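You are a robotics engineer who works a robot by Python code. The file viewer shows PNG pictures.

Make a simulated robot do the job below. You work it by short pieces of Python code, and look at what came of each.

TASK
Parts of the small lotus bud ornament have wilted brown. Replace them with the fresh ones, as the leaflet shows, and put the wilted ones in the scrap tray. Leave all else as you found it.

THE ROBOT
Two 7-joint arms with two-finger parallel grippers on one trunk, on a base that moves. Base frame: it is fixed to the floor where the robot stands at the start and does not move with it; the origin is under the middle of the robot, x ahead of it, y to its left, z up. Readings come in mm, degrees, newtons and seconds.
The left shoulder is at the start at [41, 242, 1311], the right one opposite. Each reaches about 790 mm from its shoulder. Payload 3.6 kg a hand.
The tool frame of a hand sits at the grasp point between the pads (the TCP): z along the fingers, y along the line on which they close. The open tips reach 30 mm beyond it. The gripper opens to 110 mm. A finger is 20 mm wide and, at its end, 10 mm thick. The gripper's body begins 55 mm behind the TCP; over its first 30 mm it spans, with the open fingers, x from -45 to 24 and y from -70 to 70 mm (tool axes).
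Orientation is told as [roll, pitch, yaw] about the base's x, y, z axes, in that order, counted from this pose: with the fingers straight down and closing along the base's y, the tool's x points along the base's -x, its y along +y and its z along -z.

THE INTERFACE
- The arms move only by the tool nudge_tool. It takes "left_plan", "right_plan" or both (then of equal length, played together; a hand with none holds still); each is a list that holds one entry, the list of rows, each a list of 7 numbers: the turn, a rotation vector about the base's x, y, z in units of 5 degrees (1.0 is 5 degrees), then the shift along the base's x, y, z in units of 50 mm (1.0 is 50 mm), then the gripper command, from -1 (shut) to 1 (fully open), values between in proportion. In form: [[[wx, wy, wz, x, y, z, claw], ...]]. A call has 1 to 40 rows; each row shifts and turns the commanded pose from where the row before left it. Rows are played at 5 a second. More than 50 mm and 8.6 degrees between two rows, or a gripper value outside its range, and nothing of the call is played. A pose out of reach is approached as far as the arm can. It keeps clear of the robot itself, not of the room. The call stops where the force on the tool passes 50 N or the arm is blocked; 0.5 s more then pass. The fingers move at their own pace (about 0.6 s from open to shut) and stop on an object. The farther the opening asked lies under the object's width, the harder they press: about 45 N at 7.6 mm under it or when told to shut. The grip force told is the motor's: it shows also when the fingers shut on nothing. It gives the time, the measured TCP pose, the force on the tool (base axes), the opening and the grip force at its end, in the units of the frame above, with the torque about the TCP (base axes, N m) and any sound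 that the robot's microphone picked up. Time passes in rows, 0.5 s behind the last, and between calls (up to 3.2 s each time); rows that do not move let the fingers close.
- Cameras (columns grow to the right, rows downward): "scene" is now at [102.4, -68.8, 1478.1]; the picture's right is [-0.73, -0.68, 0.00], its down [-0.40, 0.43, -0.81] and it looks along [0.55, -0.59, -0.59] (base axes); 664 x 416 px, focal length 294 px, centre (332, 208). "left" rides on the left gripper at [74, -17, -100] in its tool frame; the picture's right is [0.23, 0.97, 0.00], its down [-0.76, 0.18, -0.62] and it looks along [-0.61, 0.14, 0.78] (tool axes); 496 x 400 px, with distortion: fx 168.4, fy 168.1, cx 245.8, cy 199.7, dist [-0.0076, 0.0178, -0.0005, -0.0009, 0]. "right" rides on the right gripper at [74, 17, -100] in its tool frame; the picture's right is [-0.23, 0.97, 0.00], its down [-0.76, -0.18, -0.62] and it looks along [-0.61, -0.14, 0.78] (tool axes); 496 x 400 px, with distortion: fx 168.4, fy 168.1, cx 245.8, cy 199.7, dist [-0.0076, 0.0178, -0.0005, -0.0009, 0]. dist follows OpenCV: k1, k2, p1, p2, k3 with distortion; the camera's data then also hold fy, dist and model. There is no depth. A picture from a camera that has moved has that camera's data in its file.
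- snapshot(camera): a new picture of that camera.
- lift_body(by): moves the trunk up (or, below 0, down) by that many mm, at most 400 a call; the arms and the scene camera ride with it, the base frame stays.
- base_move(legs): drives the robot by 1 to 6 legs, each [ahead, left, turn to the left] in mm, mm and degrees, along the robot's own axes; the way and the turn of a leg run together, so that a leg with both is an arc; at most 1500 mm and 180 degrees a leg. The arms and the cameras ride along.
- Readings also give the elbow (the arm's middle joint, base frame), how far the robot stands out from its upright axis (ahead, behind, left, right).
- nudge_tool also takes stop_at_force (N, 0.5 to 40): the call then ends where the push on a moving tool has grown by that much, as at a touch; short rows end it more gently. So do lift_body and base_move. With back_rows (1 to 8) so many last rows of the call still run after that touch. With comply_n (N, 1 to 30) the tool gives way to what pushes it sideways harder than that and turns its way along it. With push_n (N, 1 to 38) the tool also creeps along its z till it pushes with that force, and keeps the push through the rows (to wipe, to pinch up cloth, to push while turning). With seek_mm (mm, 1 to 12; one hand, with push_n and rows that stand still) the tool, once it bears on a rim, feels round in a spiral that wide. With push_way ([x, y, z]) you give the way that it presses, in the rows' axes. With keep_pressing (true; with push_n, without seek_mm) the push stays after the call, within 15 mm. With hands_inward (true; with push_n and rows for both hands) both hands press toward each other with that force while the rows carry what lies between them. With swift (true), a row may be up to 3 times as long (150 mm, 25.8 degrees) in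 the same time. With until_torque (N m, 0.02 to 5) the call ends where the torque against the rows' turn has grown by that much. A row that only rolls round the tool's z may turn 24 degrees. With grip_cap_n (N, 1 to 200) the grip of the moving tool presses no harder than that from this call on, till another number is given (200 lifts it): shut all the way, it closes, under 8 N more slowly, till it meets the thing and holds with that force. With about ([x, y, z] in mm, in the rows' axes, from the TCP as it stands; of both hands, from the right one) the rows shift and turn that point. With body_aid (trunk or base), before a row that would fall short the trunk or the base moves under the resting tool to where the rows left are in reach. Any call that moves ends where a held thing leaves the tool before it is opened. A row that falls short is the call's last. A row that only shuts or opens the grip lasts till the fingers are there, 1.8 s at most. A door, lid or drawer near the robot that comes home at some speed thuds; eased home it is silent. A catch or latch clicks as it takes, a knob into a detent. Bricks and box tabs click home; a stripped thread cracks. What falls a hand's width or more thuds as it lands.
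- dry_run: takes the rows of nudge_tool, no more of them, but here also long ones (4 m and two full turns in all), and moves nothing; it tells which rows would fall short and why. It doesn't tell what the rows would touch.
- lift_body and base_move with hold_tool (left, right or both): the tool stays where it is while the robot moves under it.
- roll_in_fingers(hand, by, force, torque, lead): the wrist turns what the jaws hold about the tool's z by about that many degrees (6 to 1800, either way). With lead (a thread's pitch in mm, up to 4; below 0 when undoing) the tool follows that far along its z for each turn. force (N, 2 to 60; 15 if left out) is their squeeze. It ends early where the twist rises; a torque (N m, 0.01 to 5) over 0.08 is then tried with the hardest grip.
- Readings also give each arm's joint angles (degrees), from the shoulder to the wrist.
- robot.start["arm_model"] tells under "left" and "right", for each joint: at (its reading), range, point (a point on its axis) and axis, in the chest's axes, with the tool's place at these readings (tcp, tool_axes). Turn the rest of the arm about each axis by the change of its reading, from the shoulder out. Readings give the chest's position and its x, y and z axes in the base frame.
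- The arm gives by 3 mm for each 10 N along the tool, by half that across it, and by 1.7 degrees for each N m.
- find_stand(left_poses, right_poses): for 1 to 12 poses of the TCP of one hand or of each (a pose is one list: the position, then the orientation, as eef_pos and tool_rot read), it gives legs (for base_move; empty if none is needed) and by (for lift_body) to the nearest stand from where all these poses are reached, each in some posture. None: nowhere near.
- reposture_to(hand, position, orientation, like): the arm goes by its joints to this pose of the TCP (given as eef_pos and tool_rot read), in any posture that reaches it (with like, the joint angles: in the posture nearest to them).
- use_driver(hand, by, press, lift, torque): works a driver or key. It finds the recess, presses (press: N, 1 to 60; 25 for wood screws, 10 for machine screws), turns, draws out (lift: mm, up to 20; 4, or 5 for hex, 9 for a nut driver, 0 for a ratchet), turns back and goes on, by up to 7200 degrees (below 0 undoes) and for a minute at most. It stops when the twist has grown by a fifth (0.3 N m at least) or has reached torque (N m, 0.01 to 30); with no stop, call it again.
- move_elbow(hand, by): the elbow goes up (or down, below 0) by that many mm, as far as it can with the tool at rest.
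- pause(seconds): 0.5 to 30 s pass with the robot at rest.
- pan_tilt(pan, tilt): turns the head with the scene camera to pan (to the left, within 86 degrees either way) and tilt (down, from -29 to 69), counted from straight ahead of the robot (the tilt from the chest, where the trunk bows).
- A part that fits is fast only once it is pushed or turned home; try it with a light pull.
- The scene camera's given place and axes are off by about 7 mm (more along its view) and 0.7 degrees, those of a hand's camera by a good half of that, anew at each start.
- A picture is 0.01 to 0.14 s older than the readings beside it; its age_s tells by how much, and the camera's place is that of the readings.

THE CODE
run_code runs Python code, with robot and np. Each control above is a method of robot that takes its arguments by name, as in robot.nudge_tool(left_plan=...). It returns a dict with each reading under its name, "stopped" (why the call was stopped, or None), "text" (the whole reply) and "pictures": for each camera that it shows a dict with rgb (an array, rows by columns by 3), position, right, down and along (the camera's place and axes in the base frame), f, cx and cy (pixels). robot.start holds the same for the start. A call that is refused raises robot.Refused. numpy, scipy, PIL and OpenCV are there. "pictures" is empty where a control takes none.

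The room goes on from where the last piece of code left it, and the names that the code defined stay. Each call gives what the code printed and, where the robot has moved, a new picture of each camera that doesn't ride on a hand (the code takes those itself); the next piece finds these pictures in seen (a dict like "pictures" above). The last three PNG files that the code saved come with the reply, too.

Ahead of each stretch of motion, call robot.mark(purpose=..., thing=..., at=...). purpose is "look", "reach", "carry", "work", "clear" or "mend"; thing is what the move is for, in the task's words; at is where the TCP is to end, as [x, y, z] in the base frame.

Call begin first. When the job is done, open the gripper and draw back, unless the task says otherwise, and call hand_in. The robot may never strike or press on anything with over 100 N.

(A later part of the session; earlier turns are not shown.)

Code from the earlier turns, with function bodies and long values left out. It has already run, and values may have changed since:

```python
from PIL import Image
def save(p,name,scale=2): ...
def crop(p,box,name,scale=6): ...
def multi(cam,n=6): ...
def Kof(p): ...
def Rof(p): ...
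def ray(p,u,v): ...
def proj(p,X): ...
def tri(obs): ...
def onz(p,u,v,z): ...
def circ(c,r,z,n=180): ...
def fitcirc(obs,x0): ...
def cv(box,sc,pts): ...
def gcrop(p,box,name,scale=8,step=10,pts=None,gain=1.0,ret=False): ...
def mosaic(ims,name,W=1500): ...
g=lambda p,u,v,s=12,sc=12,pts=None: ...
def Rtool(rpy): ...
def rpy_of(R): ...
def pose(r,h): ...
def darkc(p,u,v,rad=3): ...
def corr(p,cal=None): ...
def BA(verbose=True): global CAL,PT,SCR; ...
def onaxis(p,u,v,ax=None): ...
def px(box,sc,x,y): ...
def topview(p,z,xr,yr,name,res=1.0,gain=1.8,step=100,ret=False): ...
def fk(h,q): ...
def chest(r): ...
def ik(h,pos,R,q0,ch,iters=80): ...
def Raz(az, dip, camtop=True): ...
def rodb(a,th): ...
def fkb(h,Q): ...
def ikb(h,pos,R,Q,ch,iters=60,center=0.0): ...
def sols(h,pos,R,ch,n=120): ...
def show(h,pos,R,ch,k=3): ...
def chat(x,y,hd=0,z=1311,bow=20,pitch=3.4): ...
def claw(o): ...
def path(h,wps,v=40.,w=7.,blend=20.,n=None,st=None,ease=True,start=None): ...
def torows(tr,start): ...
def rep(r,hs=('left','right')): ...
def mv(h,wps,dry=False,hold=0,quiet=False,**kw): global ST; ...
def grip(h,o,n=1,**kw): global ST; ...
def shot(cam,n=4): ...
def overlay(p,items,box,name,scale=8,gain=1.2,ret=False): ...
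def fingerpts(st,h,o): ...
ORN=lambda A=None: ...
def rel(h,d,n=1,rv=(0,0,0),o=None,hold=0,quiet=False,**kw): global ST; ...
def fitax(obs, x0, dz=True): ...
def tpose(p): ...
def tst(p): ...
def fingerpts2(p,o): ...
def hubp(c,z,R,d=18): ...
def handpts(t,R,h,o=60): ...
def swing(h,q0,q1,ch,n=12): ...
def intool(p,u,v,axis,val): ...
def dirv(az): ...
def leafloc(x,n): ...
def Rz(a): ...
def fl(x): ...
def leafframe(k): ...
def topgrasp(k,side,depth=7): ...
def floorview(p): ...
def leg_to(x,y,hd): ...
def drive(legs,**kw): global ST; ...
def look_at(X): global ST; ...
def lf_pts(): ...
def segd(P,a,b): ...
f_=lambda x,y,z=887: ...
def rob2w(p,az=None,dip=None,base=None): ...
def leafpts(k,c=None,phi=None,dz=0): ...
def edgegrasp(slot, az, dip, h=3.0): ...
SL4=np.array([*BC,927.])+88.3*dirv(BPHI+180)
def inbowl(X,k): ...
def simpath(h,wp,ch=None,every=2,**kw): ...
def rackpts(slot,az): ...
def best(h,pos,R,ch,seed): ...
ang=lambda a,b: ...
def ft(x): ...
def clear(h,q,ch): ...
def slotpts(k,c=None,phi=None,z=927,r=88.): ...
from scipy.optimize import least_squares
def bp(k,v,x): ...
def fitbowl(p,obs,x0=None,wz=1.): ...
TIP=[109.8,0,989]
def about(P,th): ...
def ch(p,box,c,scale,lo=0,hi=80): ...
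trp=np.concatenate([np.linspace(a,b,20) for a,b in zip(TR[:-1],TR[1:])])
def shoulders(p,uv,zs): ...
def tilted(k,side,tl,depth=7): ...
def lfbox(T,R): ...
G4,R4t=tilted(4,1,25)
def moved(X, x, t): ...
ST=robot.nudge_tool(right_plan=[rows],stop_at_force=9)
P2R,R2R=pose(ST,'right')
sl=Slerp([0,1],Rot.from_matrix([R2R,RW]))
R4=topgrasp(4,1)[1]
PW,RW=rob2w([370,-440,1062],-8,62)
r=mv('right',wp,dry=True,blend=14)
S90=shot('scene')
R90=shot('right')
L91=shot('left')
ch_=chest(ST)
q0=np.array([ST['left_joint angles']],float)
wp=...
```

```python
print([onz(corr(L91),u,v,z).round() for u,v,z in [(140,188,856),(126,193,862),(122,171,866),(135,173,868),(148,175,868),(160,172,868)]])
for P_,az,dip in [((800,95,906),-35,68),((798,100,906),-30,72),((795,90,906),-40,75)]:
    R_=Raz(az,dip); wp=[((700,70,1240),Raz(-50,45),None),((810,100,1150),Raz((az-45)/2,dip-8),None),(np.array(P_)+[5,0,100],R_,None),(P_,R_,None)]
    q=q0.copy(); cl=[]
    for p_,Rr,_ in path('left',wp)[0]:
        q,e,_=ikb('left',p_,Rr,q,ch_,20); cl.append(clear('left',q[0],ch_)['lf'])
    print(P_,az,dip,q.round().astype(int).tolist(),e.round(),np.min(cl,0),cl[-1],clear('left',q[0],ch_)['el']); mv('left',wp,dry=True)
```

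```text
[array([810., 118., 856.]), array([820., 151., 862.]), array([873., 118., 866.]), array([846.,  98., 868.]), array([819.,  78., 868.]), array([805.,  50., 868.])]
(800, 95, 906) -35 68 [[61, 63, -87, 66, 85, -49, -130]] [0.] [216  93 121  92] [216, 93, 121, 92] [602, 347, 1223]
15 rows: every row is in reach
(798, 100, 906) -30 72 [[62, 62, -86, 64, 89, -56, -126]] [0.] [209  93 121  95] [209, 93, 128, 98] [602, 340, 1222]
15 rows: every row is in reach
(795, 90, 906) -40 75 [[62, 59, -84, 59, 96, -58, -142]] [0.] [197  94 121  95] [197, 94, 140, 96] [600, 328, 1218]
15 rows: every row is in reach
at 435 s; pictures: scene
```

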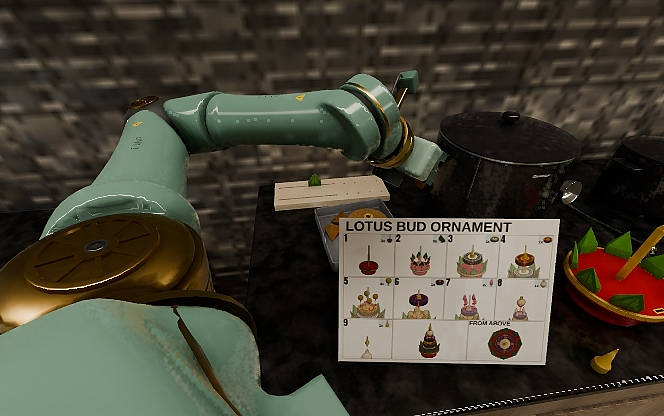

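```python
R_=Raz(-35,68); PD=np.array([790,110,906.])
robot.mark(purpose='carry',thing='wilted leaf to the scrap tray',at=PD.tolist())
wp=[((700,70,1240),Raz(-50,45),None),((808,105,1150),Raz(-40,60),None),(PD+[5,0,110],R_,None),(PD+[0,0,24],R_,None)]
mv('left',wp)
print(clear('left',ST['left_joint angles'],chest(ST)))
L92=shot('left'); gcrop(L92,(100,40,400,240),'a.png',3.5,20)
rel('left',[0,0,-28],n=4,stop_at_force=3)
print(clear('left',ST['left_joint angles'],chest(ST)))
```

```text
left pos [790.1, 111.5, 929.9] rot [-0.1, 22.0, 144.9] F [0.5, 0.3, -0.4] T [-0.01, -0.03, 0.0] open 10.3 gf 32.4 q [62, 69, -87, 76, 83, -52, -124] el [606, 376, 1242]
  >> left joints allow a turn about the tool's z of: [40.0, -290.0]
   err [ 0.1  1.5 -0.1] [ 0.1 -0.1 -0.1]
{'lf': [250, 99, 112, 75], 'rod': [667, 656, 583, 578], 'el': [606, 376, 1241]}
STOPPED: stopped in row 4 (left hand): the force on the tool changed by as much as was asked; the commanded pose now lies on the row's line, as far along as the tool got
left pos [789.1, 110.4, 908.7] rot [-0.2, 22.2, 145.0] F [1.2, 0.2, -0.9] T [-0.03, -0.02, 0.02] open 10.3 gf 32.8 q [60, 67, -87, 73, 81, -49, -125] el [604, 367, 1234]
  >> left joints allow a turn about the tool's z of: [40.0, -300.0]
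  >> stopped in row 4 (left hand): the force on the tool changed by as much as was asked; the commanded pose now lies on the row's line, as far along as the tool got
{'lf': [237, 95, 109, 74], 'rod': [666, 655, 582, 577], 'el': [604, 367, 1230]}
at 440 s; pictures: scene, a.png
```

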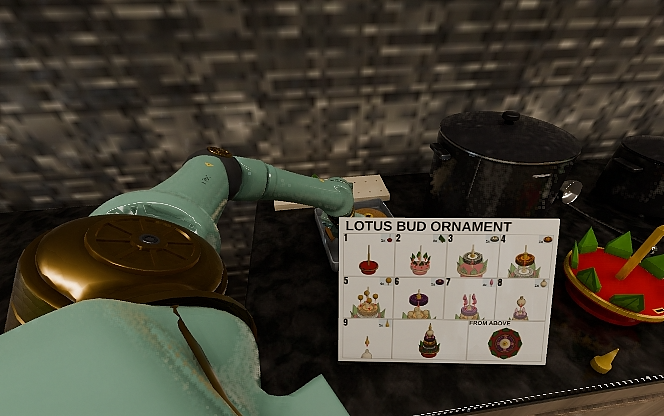

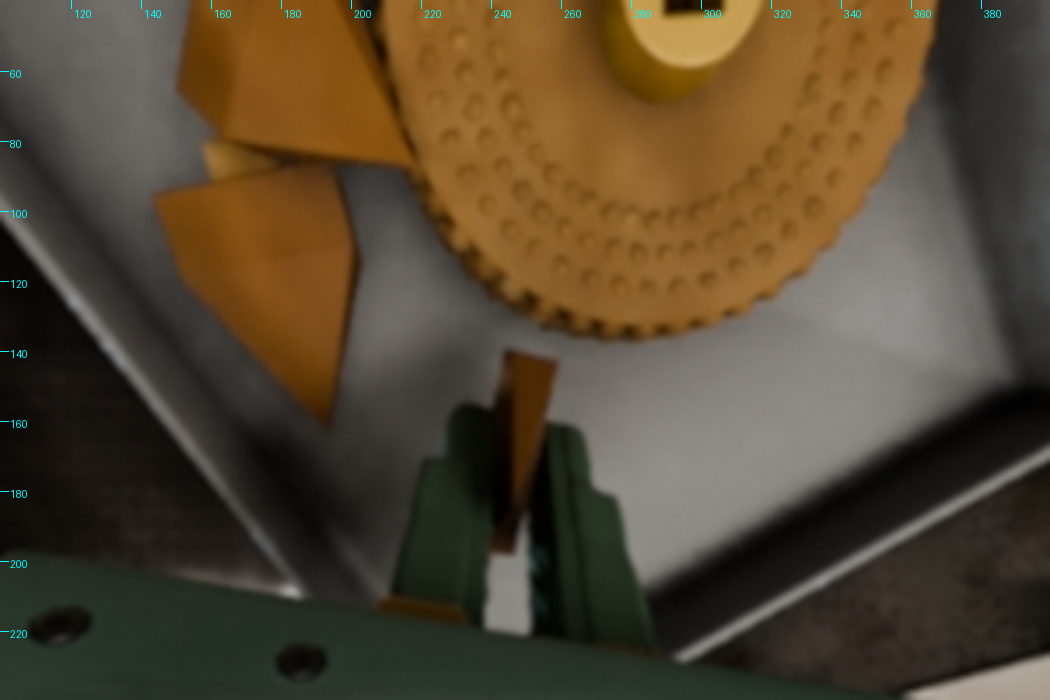

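```python
robot.mark(purpose='clear',thing='wilted leaf in the scrap tray',at=[810,125,985])
grip('left',36,grip_cap_n=200)
wp=[((792,113,965),None,45),((860,160,995),Raz(-18,50),57),((965,200,975),Raz(1.4,30),57)]
r=mv('left',wp,dry=True,blend=14); assert 'every row is in reach' in r['text']
mv('left',wp,blend=14)
L93=shot('left',6); S93=shot('scene')
SC=np.array([1114,188.5,873.5])
overlay(L93,[rackpts(SC,1.4)],(220,70,310,140),'b.png',12)
gcrop(S93,(270,160,420,280),'a.png',7,20,gain=1.4)
```

```text
left pos [789.3, 110.2, 908.2] rot [-0.3, 22.2, 145.0] F [-0.3, 0.0, -0.2] T [0.0, 0.01, -0.01] open 36.6 gf 0.1 q [60, 67, -87, 72, 81, -49, -125] el [604, 367, 1234]
  >> left joints allow a turn about the tool's z of: [40.0, -300.0]
11 rows: every row is in reach
left pos [964.8, 199.6, 976.3] rot [0.2, 59.6, -178.6] F [-0.6, 0.1, -1.1] T [-0.02, 0.01, -0.03] open 57.6 gf 0.1 q [56, 62, -80, 49, 28, -45, -69] el [598, 348, 1209]
  >> left joints allow a turn about the tool's z of: [120.0, -360.0]
   err [-0.2 -0.4  1.3] [-0.1  0.4 -0.2]
at 444 s; pictures: scene, b.png, a.png
```

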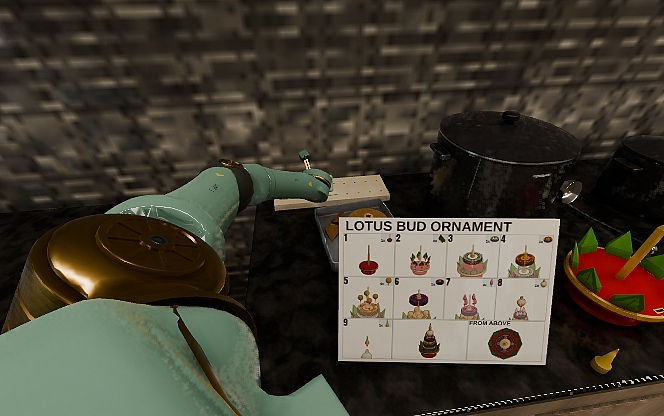

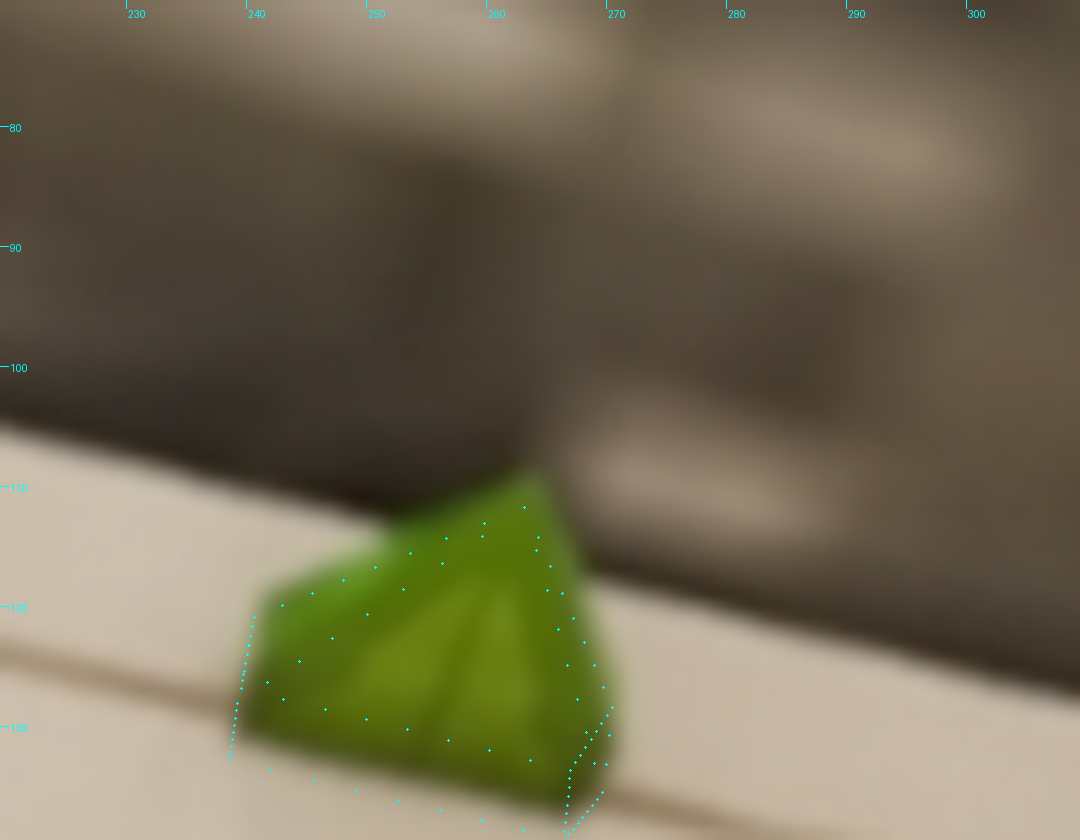

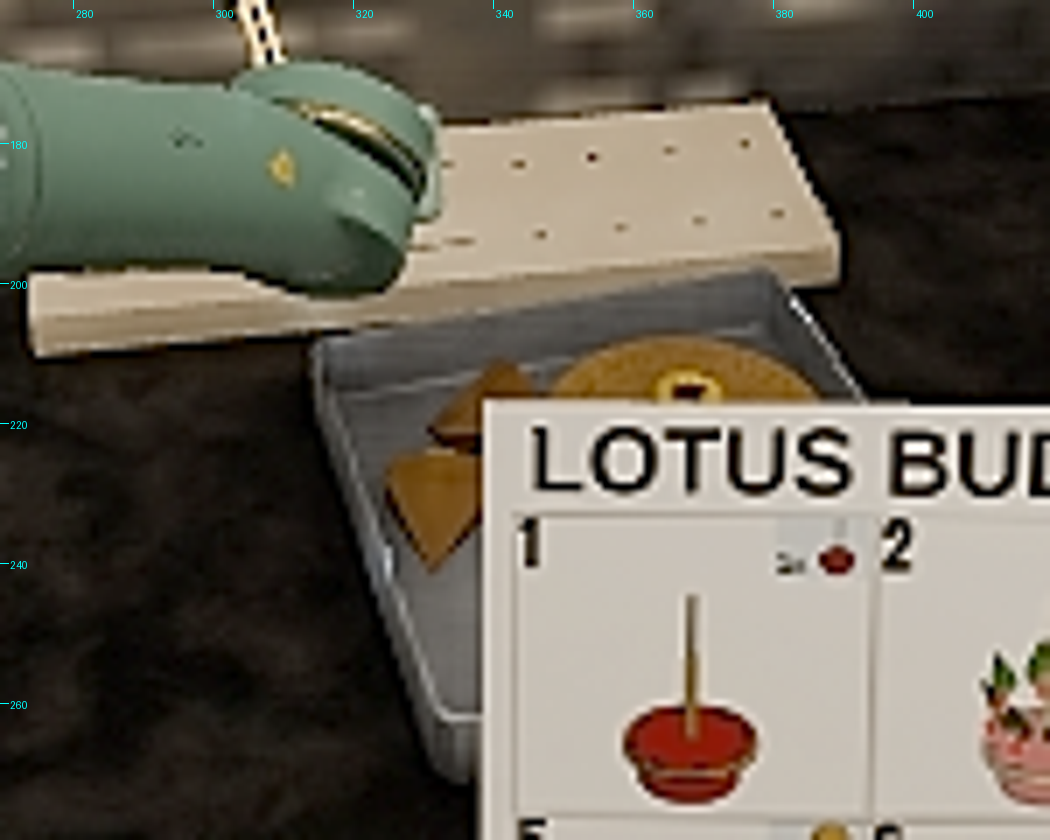

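```python
SC=np.array([1117.5,188,873.5]); GC,RC_=edgegrasp(SC,1.4,30,6)
robot.mark(purpose='reach',thing='last fresh leaf in the rack',at=GC.tolist())
ST=robot.lift_body(by=-290,hold_tool='left'); rep(ST); print(ST['chest position'],ST['robot x, y, heading'])
for dip in (38,34,30,27,24):
    GC,RC_=edgegrasp(SC,1.4,dip,6); print(dip,GC.round()); mv('left',[(GC+[-30,0,55],RC_,57),(GC+[0,0,30],RC_,57),(GC,RC_,57),(GC+[3,0,0],RC_,57)],dry=True)
    q,e,_=ikb('left',GC,RC_,np.array([ST['left_joint angles']]),chest(ST),60); print(q.round(),e,clear('left',q[0],chest(ST)))
```

```text
left pos [964.7, 198.7, 976.6] rot [0.1, 59.6, -178.7] F [0.0, -0.1, -0.4] T [-0.03, -0.02, -0.01] open 57.6 gf 0.1 q [85, 97, -59, 93, 63, -78, -92] el [616, 418, 1036]
right pos [-124.4, -288.9, 768.1] rot [0.5, 27.7, 112.3] F [-0.2, -0.3, -0.4] T [-0.01, -0.03, -0.01] open 39.8 gf 0.0 q [24, 126, -53, 143, 29, -30, -75] el [-295, -127, 1177]
[132.8, 147.0, 1021.0] [70.3, 247.3, -60.0]
38 [1102.  188.  906.]
7 rows: left hand would fall short: row 7 (row 7: the arm is stretched; short by 10.0 mm and 0.0 degrees; the last pose is in reach with the trunk moved by -50.0 mm; with body_aid the robot looks for a place from which the rows are in reach)
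[[ 105.   58.  -54.   11.   56.  -50. -148.]] [2.46] {'lf': [63, 69, 317, 346], 'rod': [716, 783, 743, 751], 'el': [662, 217, 1019]}
34 [1101.  188.  905.]
6 rows: every row is in reach
[[  96.   65.  -55.   28.   55.  -52. -135.]] [0.] {'lf': [90, 107, 308, 343], 'rod': [752, 779, 741, 750], 'el': [664, 258, 995]}
30 [1099.  188.  903.]
6 rows: every row is in reach
[[  91.   69.  -58.   37.   52.  -49. -125.]] [0.] {'lf': [103, 127, 297, 339], 'rod': [763, 775, 739, 748], 'el': [662, 281, 987]}
27 [1098.  188.  902.]
6 rows: every row is in reach
[[  88.   71.  -59.   41.   48.  -47. -119.]] [0.] {'lf': [109, 136, 290, 336], 'rod': [766, 772, 738, 747], 'el': [660, 293, 984]}
24 [1096.  187.  901.]
6 rows: every row is in reach
[[  86.   73.  -61.   45.   43.  -45. -112.]] [0.] {'lf': [114, 143, 283, 334], 'rod': [766, 769, 737, 747], 'el': [659, 302, 982]}
at 449 s; pictures: scene
```

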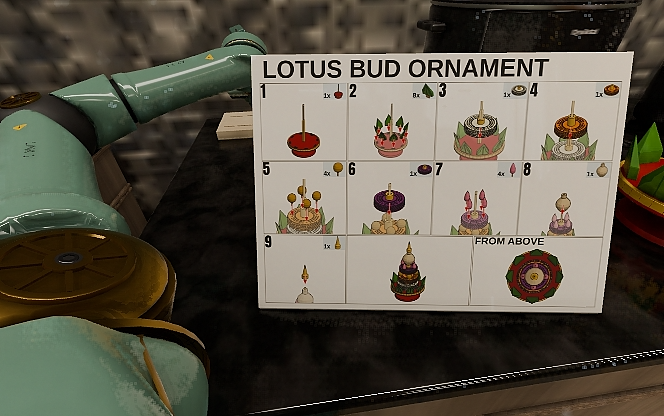

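```python
GC,RC_=edgegrasp(SC,1.4,27,6)
mv('left',[(GC+[-55,4,60],RC_,57),(GC+[-6,0,34],RC_,57)],v=30,stop_at_force=10) if 0 else mv('left',[(GC+[-55,4,60],RC_,57),(GC+[-10,0,36],RC_,57)],v=30)
print(clear('left',ST['left_joint angles'],chest(ST)))
L94=shot('left',6); print(tpose(L94)[0])
overlay(L94,[rackpts(SC,1.4),fingerpts2(L94,57.6)],(195,135,300,225),'a.png',10)
```

```text
left pos [1086.9, 188.7, 937.7] rot [-0.1, 62.9, -178.8] F [0.0, -0.3, -1.3] T [-0.01, 0.02, -0.02] open 57.6 gf 0.2 q [89, 74, -55, 48, 49, -54, -119] el [659, 305, 991]
  >> left joints allow a turn about the tool's z of: [50.0, -360.0]
   err [-0.7  1.2 -0.3] [ 0.   0.1 -0.1]
{'lf': [119, 148, 286, 333], 'rod': [768, 769, 734, 743], 'el': [659, 308, 993]}
[1086.58  189.55  935.84]
at 450 s; pictures: scene, a.png
```

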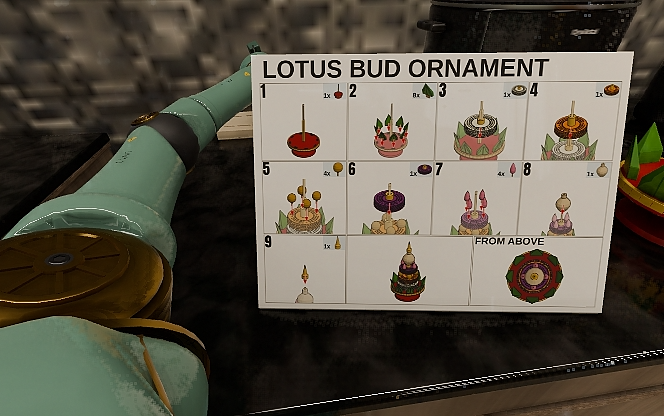

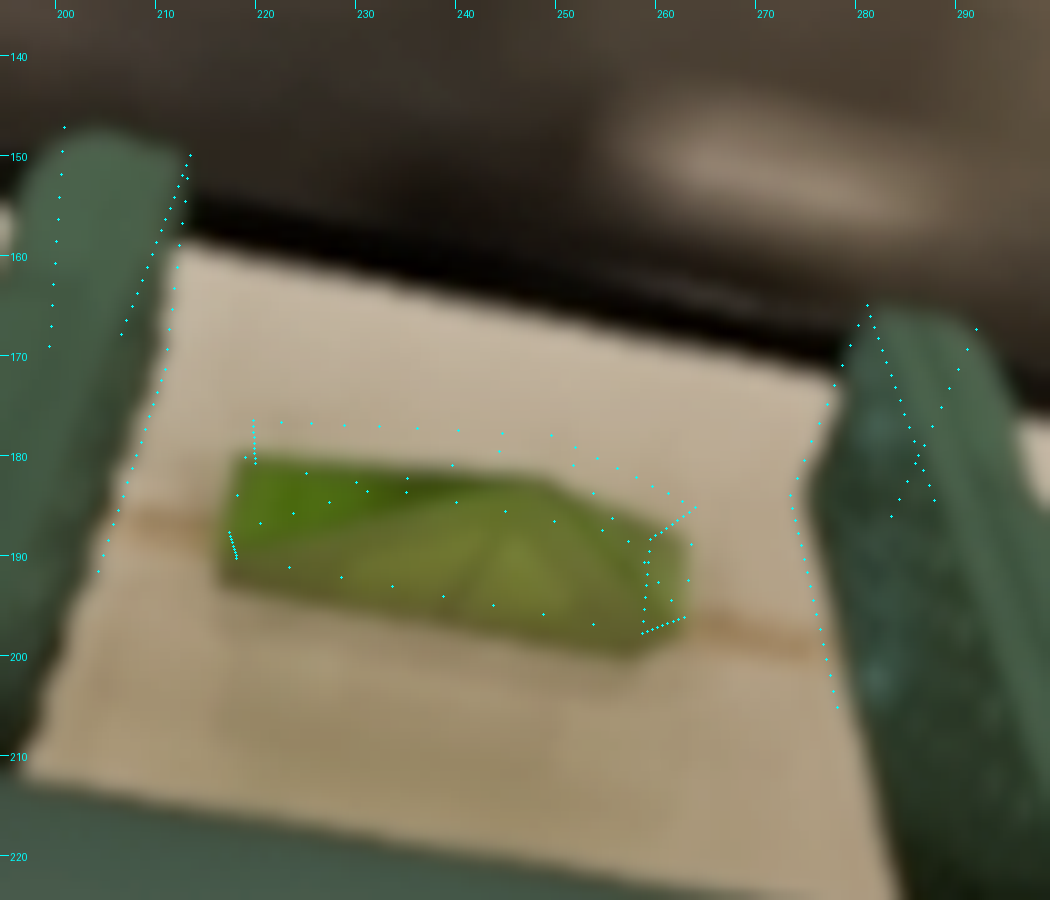

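```python
def rk(v,x): # leaf model point for rack slot x=(sx,sy,sz,az)
    return np.array([*(np.array(x[:2])+88.3*dirv(x[3])[:2]),x[2]-927])+Rz(x[3]+180)@np.array(v,float)
obs=[(L93,TIP,(264,108.5)),(L93,[94.3,-23.2,927],(239,130.7)),(L93,[94.3,23.2,927],(266.5,137.3)),
     (L94,TIP,(249.3,182)),(L94,[94.3,-23.2,927],(216.3,192.8)),(L94,[94.3,23.2,927],(258,200.5)),(L94,[86.9,-23.7,944.2],(218.3,179.8)),(L94,[86.9,23.7,944.2],(262.8,188))]
for ob in (obs,obs[3:]):
    s=least_squares(lambda x:np.concatenate([proj(corr(p),rk(v,x)[None])[0]-uv for p,v,uv in ob]+[[0.3*(x[2]-874),0.5*(x[3]-1.4)]]),[*SC,1.4]); print(s.x.round(1),s.fun.round(1))
print(tpose(L94)[0],ST['left_eef_pos'])
```

```text
[1111.6  189.2  878.6    2. ] [-0.2  1.2 -0.6  1.1  0.5  1.1 -0.5 -0.8 -0.1  0.3  0.5 -0.1 -0.6 -0.9  1.1 -0.5  1.4  0.3]
[1113.4  188.8  874.3    2. ] [-0.7 -0.   0.5  0.5  0.  -0.1 -0.  -0.2  0.5 -0.1  0.1  0.3]
[1086.58  189.55  935.84] [1086.9, 188.7, 937.7]
at 450 s; pictures: none, as the robot has not moved
```

```python
SC=np.array([1112.8,188.9,875.5]); GC,RC_=edgegrasp(SC,1.7,27,4); print(GC)
mv('left',[(GC,RC_,57)],v=15,start=tpose(L94),stop_at_force=6)
grip('left',0,grip_cap_n=40)
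PCg=pose(ST,'left'); L95=shot('left',6); print(clear('left',ST['left_joint angles'],chest(ST)),tpose(L95)[0])
robot.mark(purpose='carry',thing='last fresh leaf to the front slot',at=[444,-500,953])
rel('left',[0,0,22],n=3,stop_at_force=20)
L96=shot('left',6)
ims=[gcrop(p,(195,140,295,220),'',7,10,ret=True,gain=1.3) for p in (L95,L96)]
im=Image.new('RGB',(ims[0].width*2,ims[0].height)); im.paste(ims[0],(0,0)); im.paste(ims[1],(ims[0].width,0)); im.save('a.png')
```

```text
[1092.92  188.31  902.03]
left pos [1093.1, 187.3, 902.9] rot [0.0, 63.3, -178.2] F [0.1, -0.8, -0.1] T [0.01, -0.02, 0.01] open 57.6 gf 0.0 q [86, 72, -56, 44, 46, -49, -117] el [658, 297, 982]
  >> left joints allow a turn about the tool's z of: [60.0, -360.0]
   err [ 0.2 -1.   0.9] [ 0.  -0.3  0.1]
left pos [1092.8, 187.6, 903.4] rot [-0.1, 63.3, -178.5] F [0.8, 0.2, 0.1] T [-0.01, 0.03, -0.02] open 47.0 gf 29.5 q [86, 72, -56, 44, 46, -49, -117] el [659, 301, 985]
  >> left joints allow a turn about the tool's z of: [60.0, -360.0]
{'lf': [113, 141, 286, 332], 'rod': [766, 769, 735, 745], 'el': [659, 299, 982]} [1092.66  186.47  902.3 ]
left pos [1093.5, 186.6, 925.6] rot [-0.1, 63.2, -178.5] F [-0.5, -0.8, -0.9] T [0.0, -0.03, -0.01] open 46.9 gf 39.6 q [88, 72, -55, 44, 47, -52, -120] el [662, 296, 988]
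  >> left joints allow a turn about the tool's z of: [50.0, -360.0]
at 454 s; pictures: scene, a.png
```

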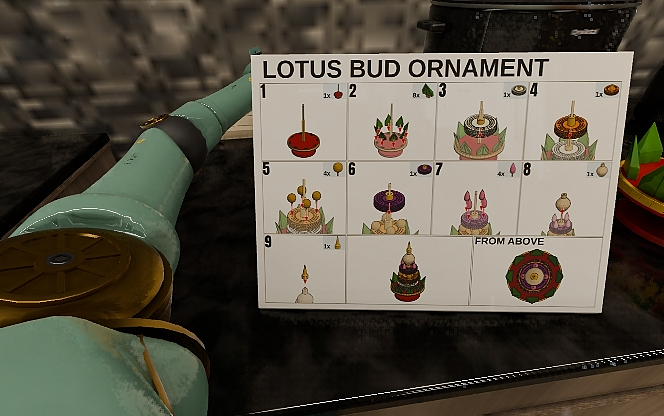

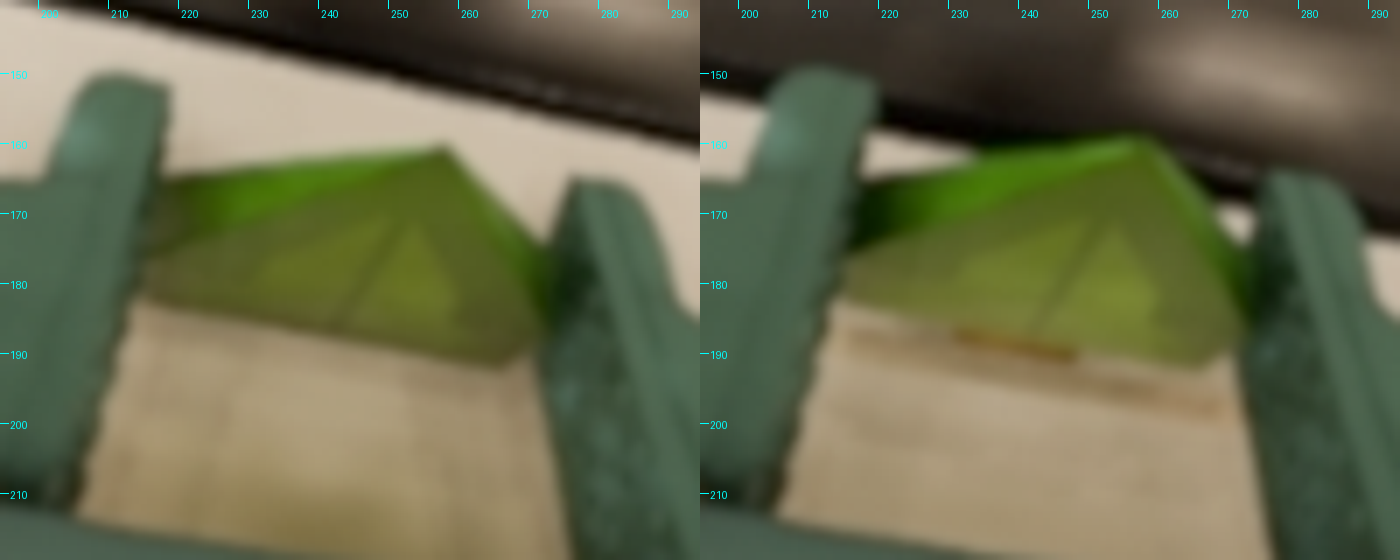

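```python
mv('left',[((1075,190,965),None,None),((950,205,1000),Raz(-3,30),None)],v=35)
ST=robot.lift_body(by=290,hold_tool='left'); rep(ST); print(ST['chest position'])
PC,RC=rob2w([455,325,1240],5,34)
wp=[((860,160,1170),Raz(-18,32),None),((720,90,1245),Raz(-36,34),None),(PC,RC,None)]
simpath('left',wp); mv('left',wp,dry=True)
```

```text
left pos [950.5, 205.5, 997.9] rot [0.0, 60.3, 177.2] F [0.0, -0.5, -0.1] T [-0.01, -0.03, 0.0] open 46.9 gf 39.7 q [86, 102, -56, 96, 67, -76, -97] el [603, 435, 1042]
  >> left joints allow a turn about the tool's z of: [70.0, -270.0]
   err [ 0.5  0.5 -2.1] [-0.  -0.3  0.2]
left pos [951.7, 207.0, 997.4] rot [-0.2, 60.3, 177.2] F [-0.4, -0.7, 0.5] T [0.01, -0.03, 0.02] open 46.9 gf 39.8 q [60, 70, -87, 62, 28, -47, -64] el [605, 386, 1240]
right pos [-124.3, -286.1, 1058.6] rot [0.5, 27.7, 112.3] F [-0.5, -0.1, 0.8] T [0.01, -0.02, -0.02] open 39.8 gf 0.1 q [-23, 135, -24, 129, 26, -21, -57] el [-254, -126, 1485]
[82.3, 233.0, 1310.2]
[ 943.  202. 1014.] [61, 73, -87, 67, 29, -49, -66] [0.] {'lf': [272, 158, 169, 196], 'rod': [739, 739, 686, 689], 'el': [603, 397, 1248]}
[ 907.  184. 1082.] [67, 83, -84, 86, 37, -56, -74] [0.] {'lf': [320, 154, 154, 167], 'rod': [729, 729, 668, 667], 'el': [597, 438, 1282]}
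[ 871.  165. 1149.] [73, 89, -80, 98, 47, -62, -85] [0.] {'lf': [346, 172, 172, 141], 'rod': [721, 719, 653, 648], 'el': [588, 465, 1302]}
[ 817.  138. 1193.] [77, 92, -76, 110, 55, -69, -89] [0.] {'lf': [357, 191, 178, 120], 'rod': [709, 690, 620, 615], 'el': [582, 477, 1310]}
[ 753.  107. 1227.] [80, 91, -73, 120, 64, -77, -91] [0.] {'lf': [357, 216, 172, 114], 'rod': [696, 659, 581, 577], 'el': [582, 476, 1313]}
[ 687.   73. 1244.] [83, 88, -70, 128, 69, -83, -90] [0.] {'lf': [347, 237, 150, 121], 'rod': [682, 629, 547, 531], 'el': [589, 461, 1312]}
[ 618.   36. 1241.] [83, 82, -70, 135, 70, -87, -87] [0.] {'lf': [324, 242, 126, 100], 'rod': [664, 598, 517, 481], 'el': [601, 430, 1306]}
[ 579.   16. 1240.] [83, 77, -70, 138, 71, -89, -85] [0.] {'lf': [305, 242, 125, 101], 'rod': [655, 582, 505, 459], 'el': [607, 405, 1302]}
15 rows: every row is in reach
at 461 s; pictures: scene
```

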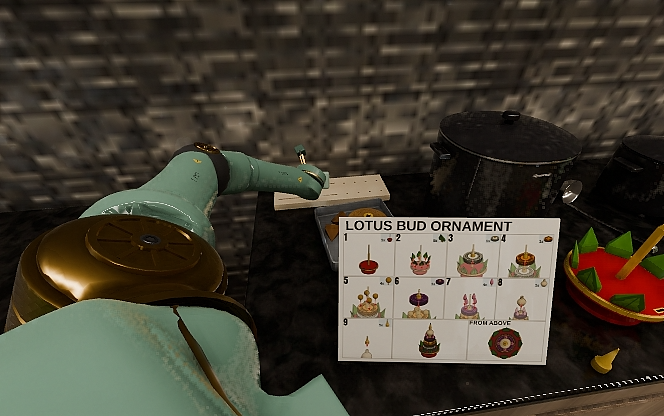

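```python
mv('left',wp)
L97=shot('left',6); gcrop(L97,(40,90,240,250),'a.png',5,20)
def emu(P_,R_,base):
    x0,y0,h0=ST['robot x, y, heading']; Rr=Rz(h0-base[2])
    return Rr@(np.array(P_,float)-[base[0],base[1],0])+[x0,y0,0],Rr@R_
RI3=Raz(6,27.8); GI3=SL4+Rz(186)@[20,0,0]+[0,0,26.5]; print(GI3)
for base in [(55,-420,0),(40,-420,0),(25,-420,0),(40,-470,0),(55,-420,-6),(50,-380,0),(45,-650,0)]:
    w=[((495,-330 if base[1]>-600 else -400,1210),Raz(6,32)),((462,-470,1090),RI3),(GI3+[0,0,40],RI3),(GI3-[0,0,3],RI3)]
    print(base,end=' '); mv('left',[(*emu(P_,R_,base),None) for P_,R_ in w],dry=True)
```

```text
left pos [579.3, 13.3, 1239.3] rot [0.2, 55.9, 125.2] F [-0.5, -0.2, -0.1] T [-0.02, -0.02, 0.02] open 46.9 gf 40.0 q [79, 77, -66, 138, 71, -90, -85] el [610, 402, 1302]
  >> left joints allow a turn about the tool's z of: [80.0, -260.0]
   err [ 0.  -2.4 -0.7] [0.  0.1 0. ]
[ 442.99 -500.92  953.5 ]
(55, -420, 0) 16 rows: every row is in reach
(40, -420, 0) 16 rows: every row is in reach
(25, -420, 0) 16 rows: every row is in reach
(40, -470, 0) 15 rows: every row is in reach
(55, -420, -6) 15 rows: every row is in reach
(50, -380, 0) 17 rows: every row is in reach
(45, -650, 0) 11 rows: every row is in reach
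at 464 s; pictures: scene, a.png
```

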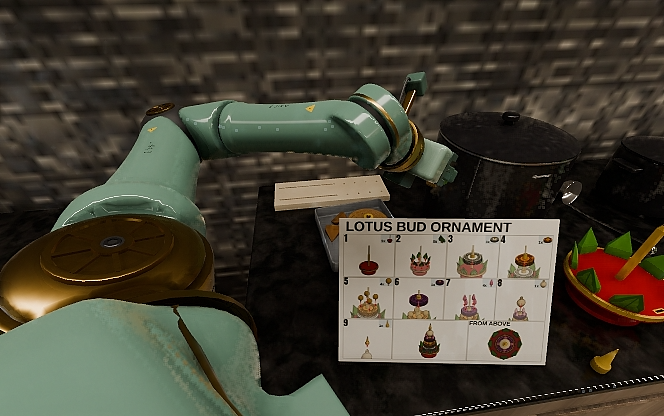

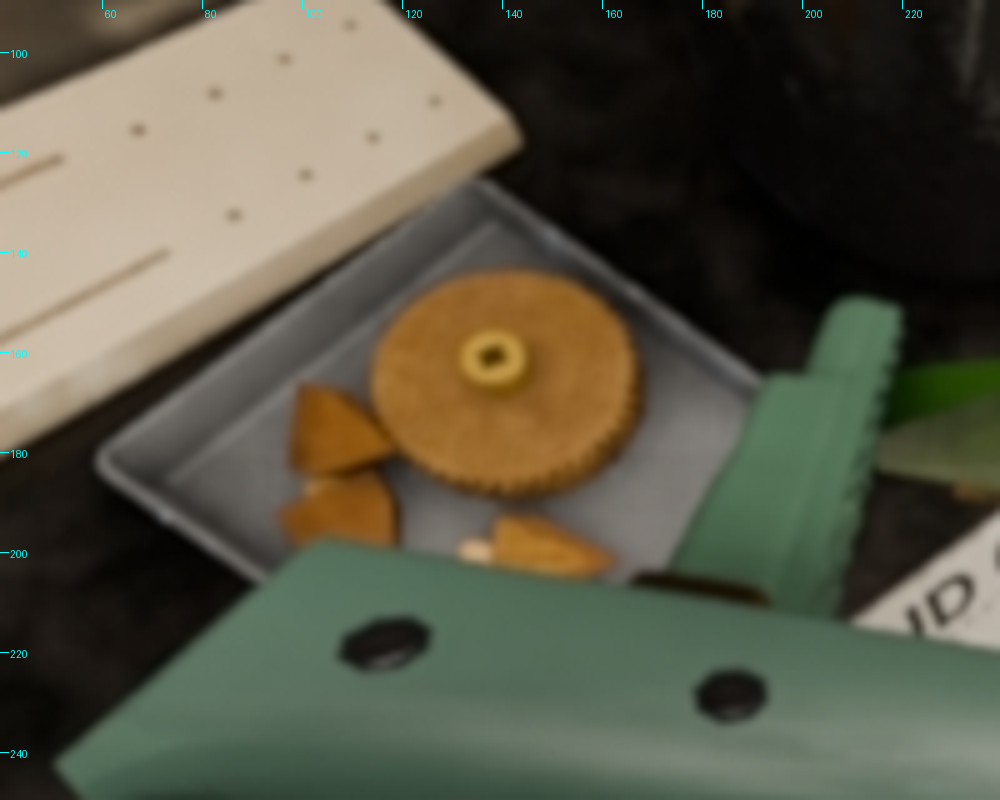

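```python
drive([leg_to(45,-428,-1)])
look_at((530,-580,930))
S98=shot('scene')
wp=[((498,-335,1210),Raz(6,32),None),((460,-470,1090),RI3,None),(GI3+[0,0,36],RI3,None)]
simpath('left',wp); mv('left',wp+[(GI3-[0,0,3],RI3,None)],dry=True)
```

```text
left pos [510.1, -105.2, 1240.3] rot [0.1, 56.0, -175.4] F [-0.1, 0.2, 0.4] T [0.02, 0.04, 0.04] open 46.9 gf 40.2 q [79, 77, -66, 138, 71, -90, -85] el [191, 118, 1300]
right pos [410.9, -864.2, 1058.6] rot [0.5, 27.7, 171.7] F [0.0, -1.0, 1.0] T [0.0, -0.01, 0.0] open 39.8 gf 0.1 q [-24, 134, -23, 129, 26, -22, -57] el [203, -894, 1487]
  >> cut short: leg 1
base [49.0, -420.4, -0.5] chest [68.3, -420.6, 1312.3] t 468.6
head [-18.5, 50.8]
[ 509. -125. 1238.] [80, 73, -67, 139, 71, -95, -80] [0.] {'lf': [433, 321, 141, 107], 'rod': [431, 392, 315, 311], 'el': [209, 110, 1294]}
[ 505. -201. 1228.] [81, 56, -72, 140, 74, -116, -61] [0.] {'lf': [354, 309, 130, 96], 'rod': [368, 322, 244, 241], 'el': [286, 63, 1280]}
[ 501. -277. 1218.] [84, 39, -78, 137, 80, -134, -41] [0.] {'lf': [291, 291, 122, 93], 'rod': [313, 256, 177, 175], 'el': [349, -7, 1274]}
[ 494. -348. 1197.] [85, 24, -86, 130, 85, -146, -25] [0.] {'lf': [253, 253, 139, 92], 'rod': [271, 202, 123, 108], 'el': [385, -81, 1271]}
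[ 478. -404. 1148.] [81, 12, -94, 123, 82, -152, -13] [0.] {'lf': [224, 224, 171, 121], 'rod': [250, 176, 102, 61], 'el': [394, -143, 1245]}
[ 463. -459. 1097.] [76, 1, -101, 112, 76, -152, -9] [0.] {'lf': [207, 207, 218, 169], 'rod': [246, 177, 121, 53], 'el': [387, -203, 1214]}
[ 450. -489. 1030.] [71, -6, -109, 101, 65, -142, -10] [0.] {'lf': [203, 203, 244, 196], 'rod': [249, 189, 138, 75], 'el': [371, -239, 1186]}
[ 443. -501.  990.] [68, -9, -114, 94, 60, -135, -10] [0.] {'lf': [205, 205, 256, 209], 'rod': [253, 197, 146, 87], 'el': [360, -258, 1172]}
16 rows: every row is in reach
at 470 s; pictures: scene
```

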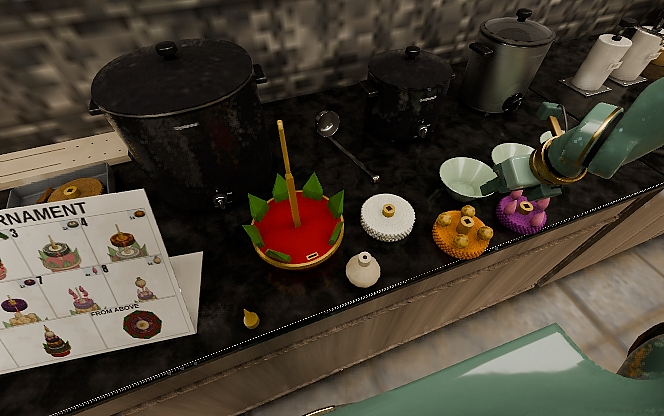

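```python
L99=shot('left',8); gcrop(L99,(205,150,285,200),'a.png',15,10,gain=1.3)
def fitheld(p,obs,x0):
    t,R=tpose(p); pc=corr(p)
    def P3(v,x): # leaf in the tool frame: slot point at x[:3], upright for a hand dipped by x[3]
        Rh=Raz(0,x[3]); w=Rz(180)@(np.array(v,float)-[88.3,0,927]); return t+R@(x[:3]+Rh.T@w)
    s=least_squares(lambda x:np.concatenate([proj(pc,P3(v,x)[None])[0]-uv for v,uv in obs]+[[2*(x[2]-x0[2])*0.3,2*(x[0]-x0[0])*0.3]]),x0); print(s.x.round(2),s.fun.round(1)); return s.x
t,R=tpose(L95); x0=np.array([*(R.T@(np.array([1112.8,t[1],876.3])-t)),26.7]); print(x0)
obs=[(TIP,(257.5,158.8)),([94.3,-23.2,927],(214.5,182)),([94.3,23.2,927],(266.5,192.3)),([86.9,-23.7,944.2],(217.5,165)),([99,-23.9,942],(215,176)),([86.9,23.7,944.2],(273,175)),([99,23.9,942],(273,187))]
xh=fitheld(L96,obs,x0)
obs[0]=(TIP,(258,160.5)); fitheld(L95,obs,x0)
```

```text
[-14.22   0.51  29.65  26.7 ]
[-13.72  -0.22  30.48  26.98] [ 0.9 -0.3  1.  -0.3 -0.6 -0.8 -0.1 -1.6 -0.7  1.4  0.2  0.1 -1.1  1.8  0.5  0.3]
[-13.51  -0.12  30.46  27.88] [ 0.4 -0.4  1.1 -0.4 -0.5 -0.9 -0.  -1.6 -0.6  1.6  0.4  0.2 -1.   2.   0.5  0.4]
at 470 s; pictures: a.png
```

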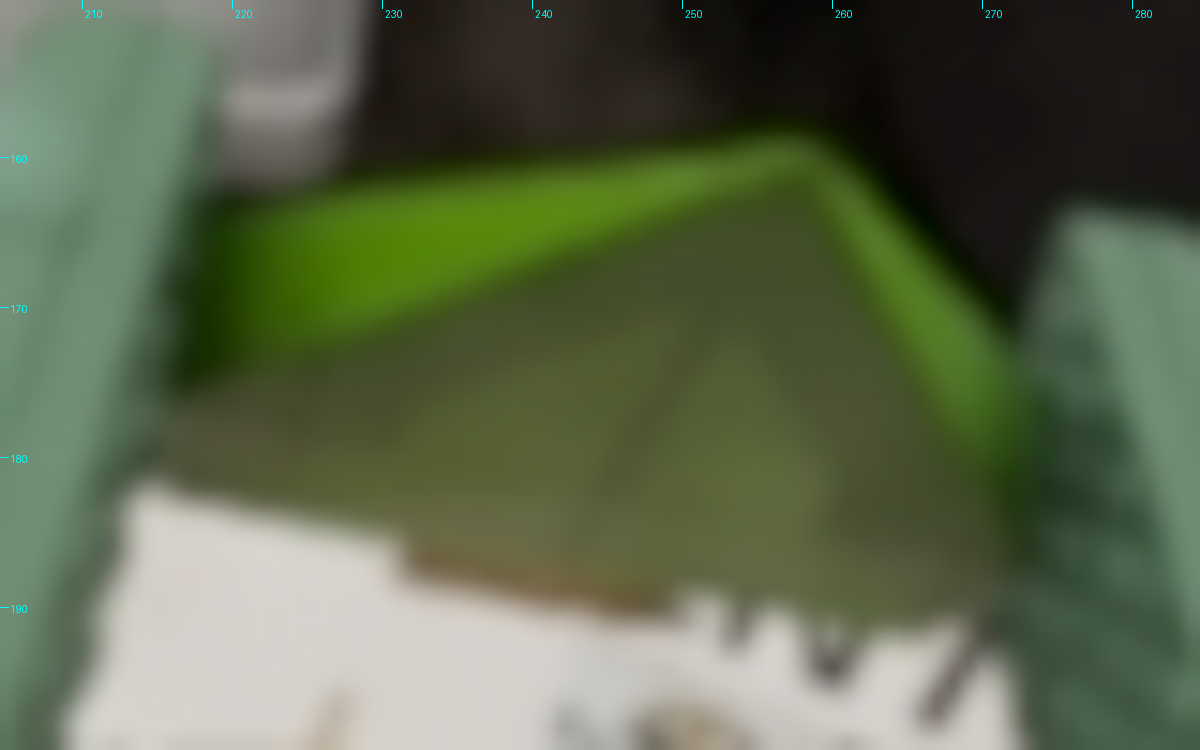

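```python
RI3=Raz(6,26.8); GI3=SL4+[0,0.7,0]-RI3@[-13.9,0,30.2]; print(GI3)
wp=[((498,-335,1210),Raz(6,32),None),((460,-470,1090),RI3,None),(GI3+[0,0,70],RI3,None),(GI3+[0,0,25],RI3,None)]
mv('left',wp,blend=16)
L100=shot('left',8); print(tpose(L100)[0])
overlay(L100,[slotpts(4)],(205,155,285,215),'a.png',15,gain=1.3)
gcrop(L100,(60,0,460,260),'b.png',3,50)
```

```text
[ 442.31 -500.29  953.02]
left pos [443.3, -500.6, 975.9] rot [0.5, 62.9, -173.7] F [-0.1, 0.2, -0.1] T [0.01, -0.02, -0.03] open 46.9 gf 40.0 q [72, -12, -120, 93, 62, -132, -5] el [363, -271, 1183]
  >> left joints allow a turn about the tool's z of: [170.0, -240.0]
   err [ 1.  -0.3 -2.1] [-0.3  0.3 -0.1]
[ 442.59 -499.91  976.52]
at 474 s; pictures: scene, a.png, b.png
```

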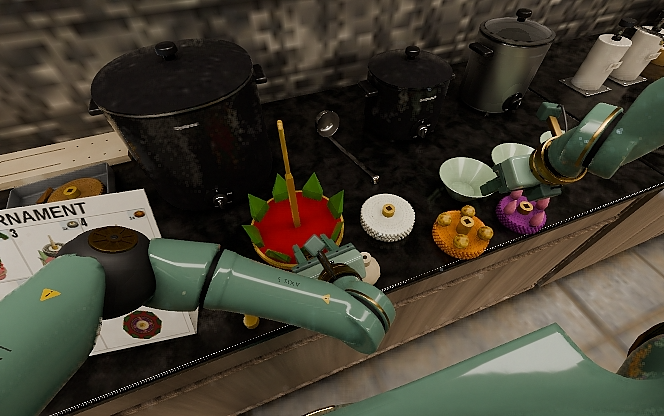

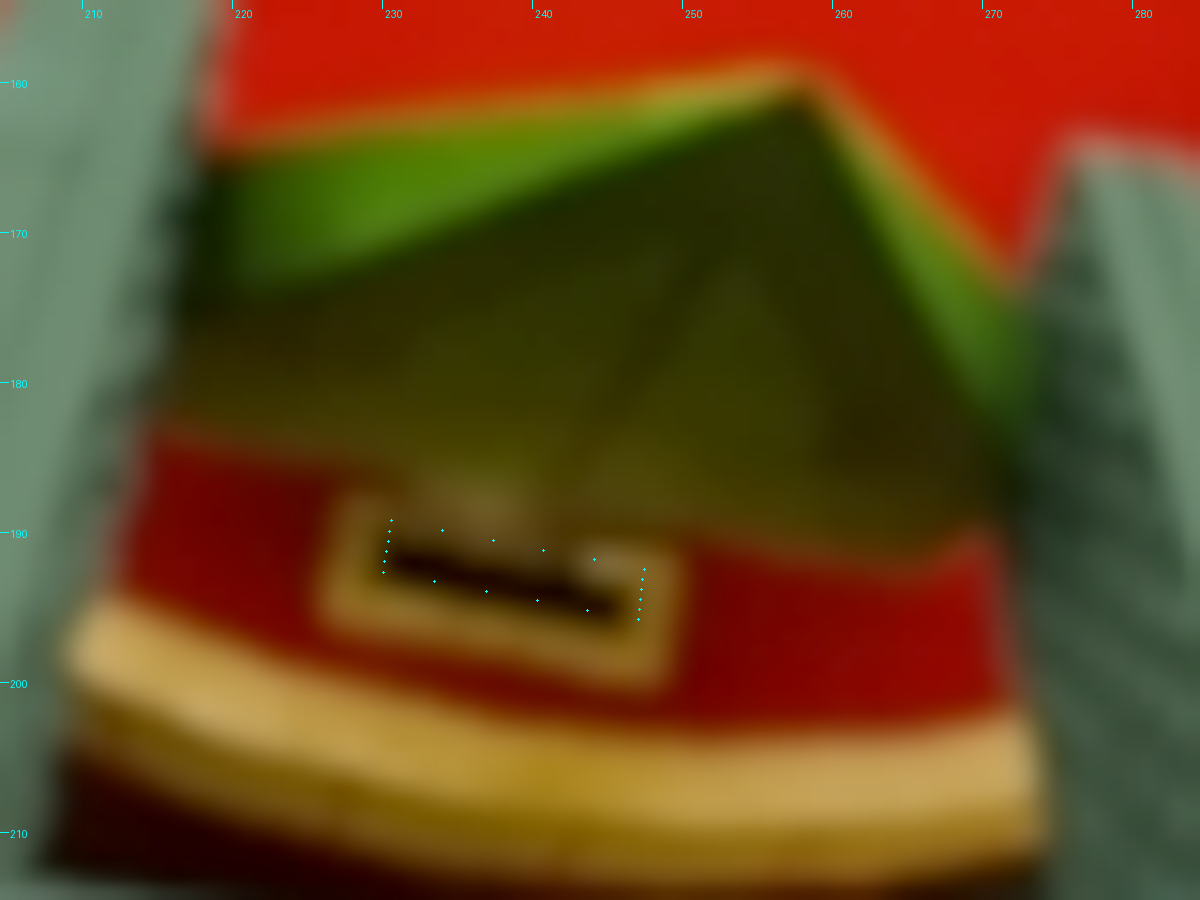

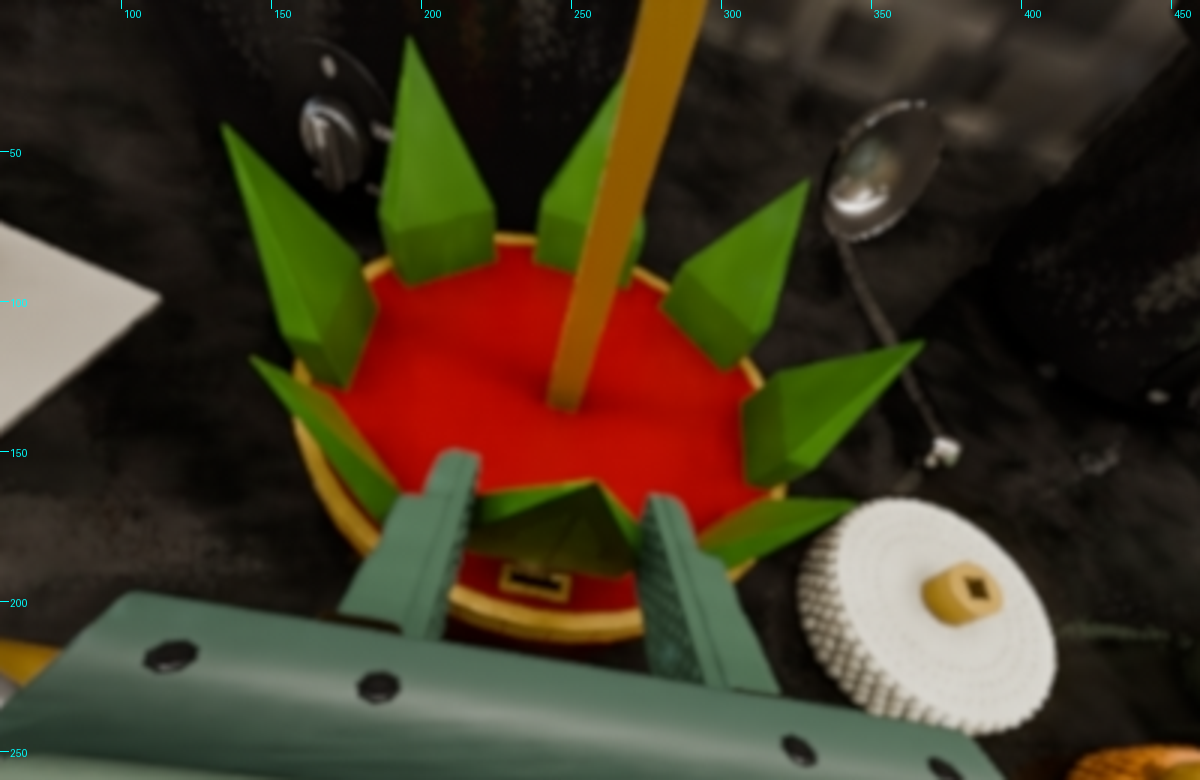

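```python
pc=corr(L100); t,R=tpose(L100)
sl_=inbowl(onz(pc,238,193.4,927),4); print('slot',sl_)
for z in (934.5,935.7,937): print(z,inbowl(onz(pc,240.1,189.8,z),4)-[1.5,0,0],[inbowl(onz(pc,u,v,z),4).round(1) for u,v in ((231,188.3),(249.3,191.3))])
print('fit',inbowl(t+R@xh[:3],4))
```

```text
slot [ 89.17  -0.75 927.  ]
934.5 [ 87.02   0.06 934.5 ] [array([ 88.8,  -9.1, 934.5]), array([ 88.2,   9.5, 934.5])]
935.7 [ 87.65  -0.08 935.7 ] [array([ 89.4,  -9.2, 935.7]), array([ 88.9,   9.3, 935.7])]
937 [ 88.34  -0.23 937.  ] [array([ 90.1,  -9.3, 937. ]), array([ 89.6,   9.1, 937. ])]
fit [ 87.65  -1.12 950.46]
at 474 s; pictures: none, as the robot has not moved
```

```python
d=Rz(186)@[1.4,-0.1,0]
rows=[[0,0,0,d[0]/50,d[1]/50,-3/50,-1]]+[[0,0,0,0,0,-3/50,-1]]*8
ST=robot.nudge_tool(left_plan=[rows],stop_at_force=6); rep(ST,('left',))
L101=shot('left',8); print(tpose(L101)[0])
overlay(L101,[slotpts(4)],(205,155,285,215),'a.png',12,gain=1.3)
```

```text
STOPPED: stopped in row 9 (left hand): the force on the tool changed by as much as was asked; the commanded pose now lies on the row's line, as far along as the tool got
left pos [443.0, -500.4, 953.0] rot [-0.4, 63.3, -174.3] F [1.3, 3.4, 2.6] T [0.02, -0.12, 0.07] open 46.9 gf 40.4 q [66, -11, -120, 88, 55, -130, -10] el [350, -268, 1160]
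  >> left joints allow a turn about the tool's z of: [170.0, -230.0]
  >> stopped in row 9 (left hand): the force on the tool changed by as much as was asked; the commanded pose now lies on the row's line, as far along as the tool got
[ 441.97 -499.5   953.55]
at 477 s; pictures: scene, a.png
```

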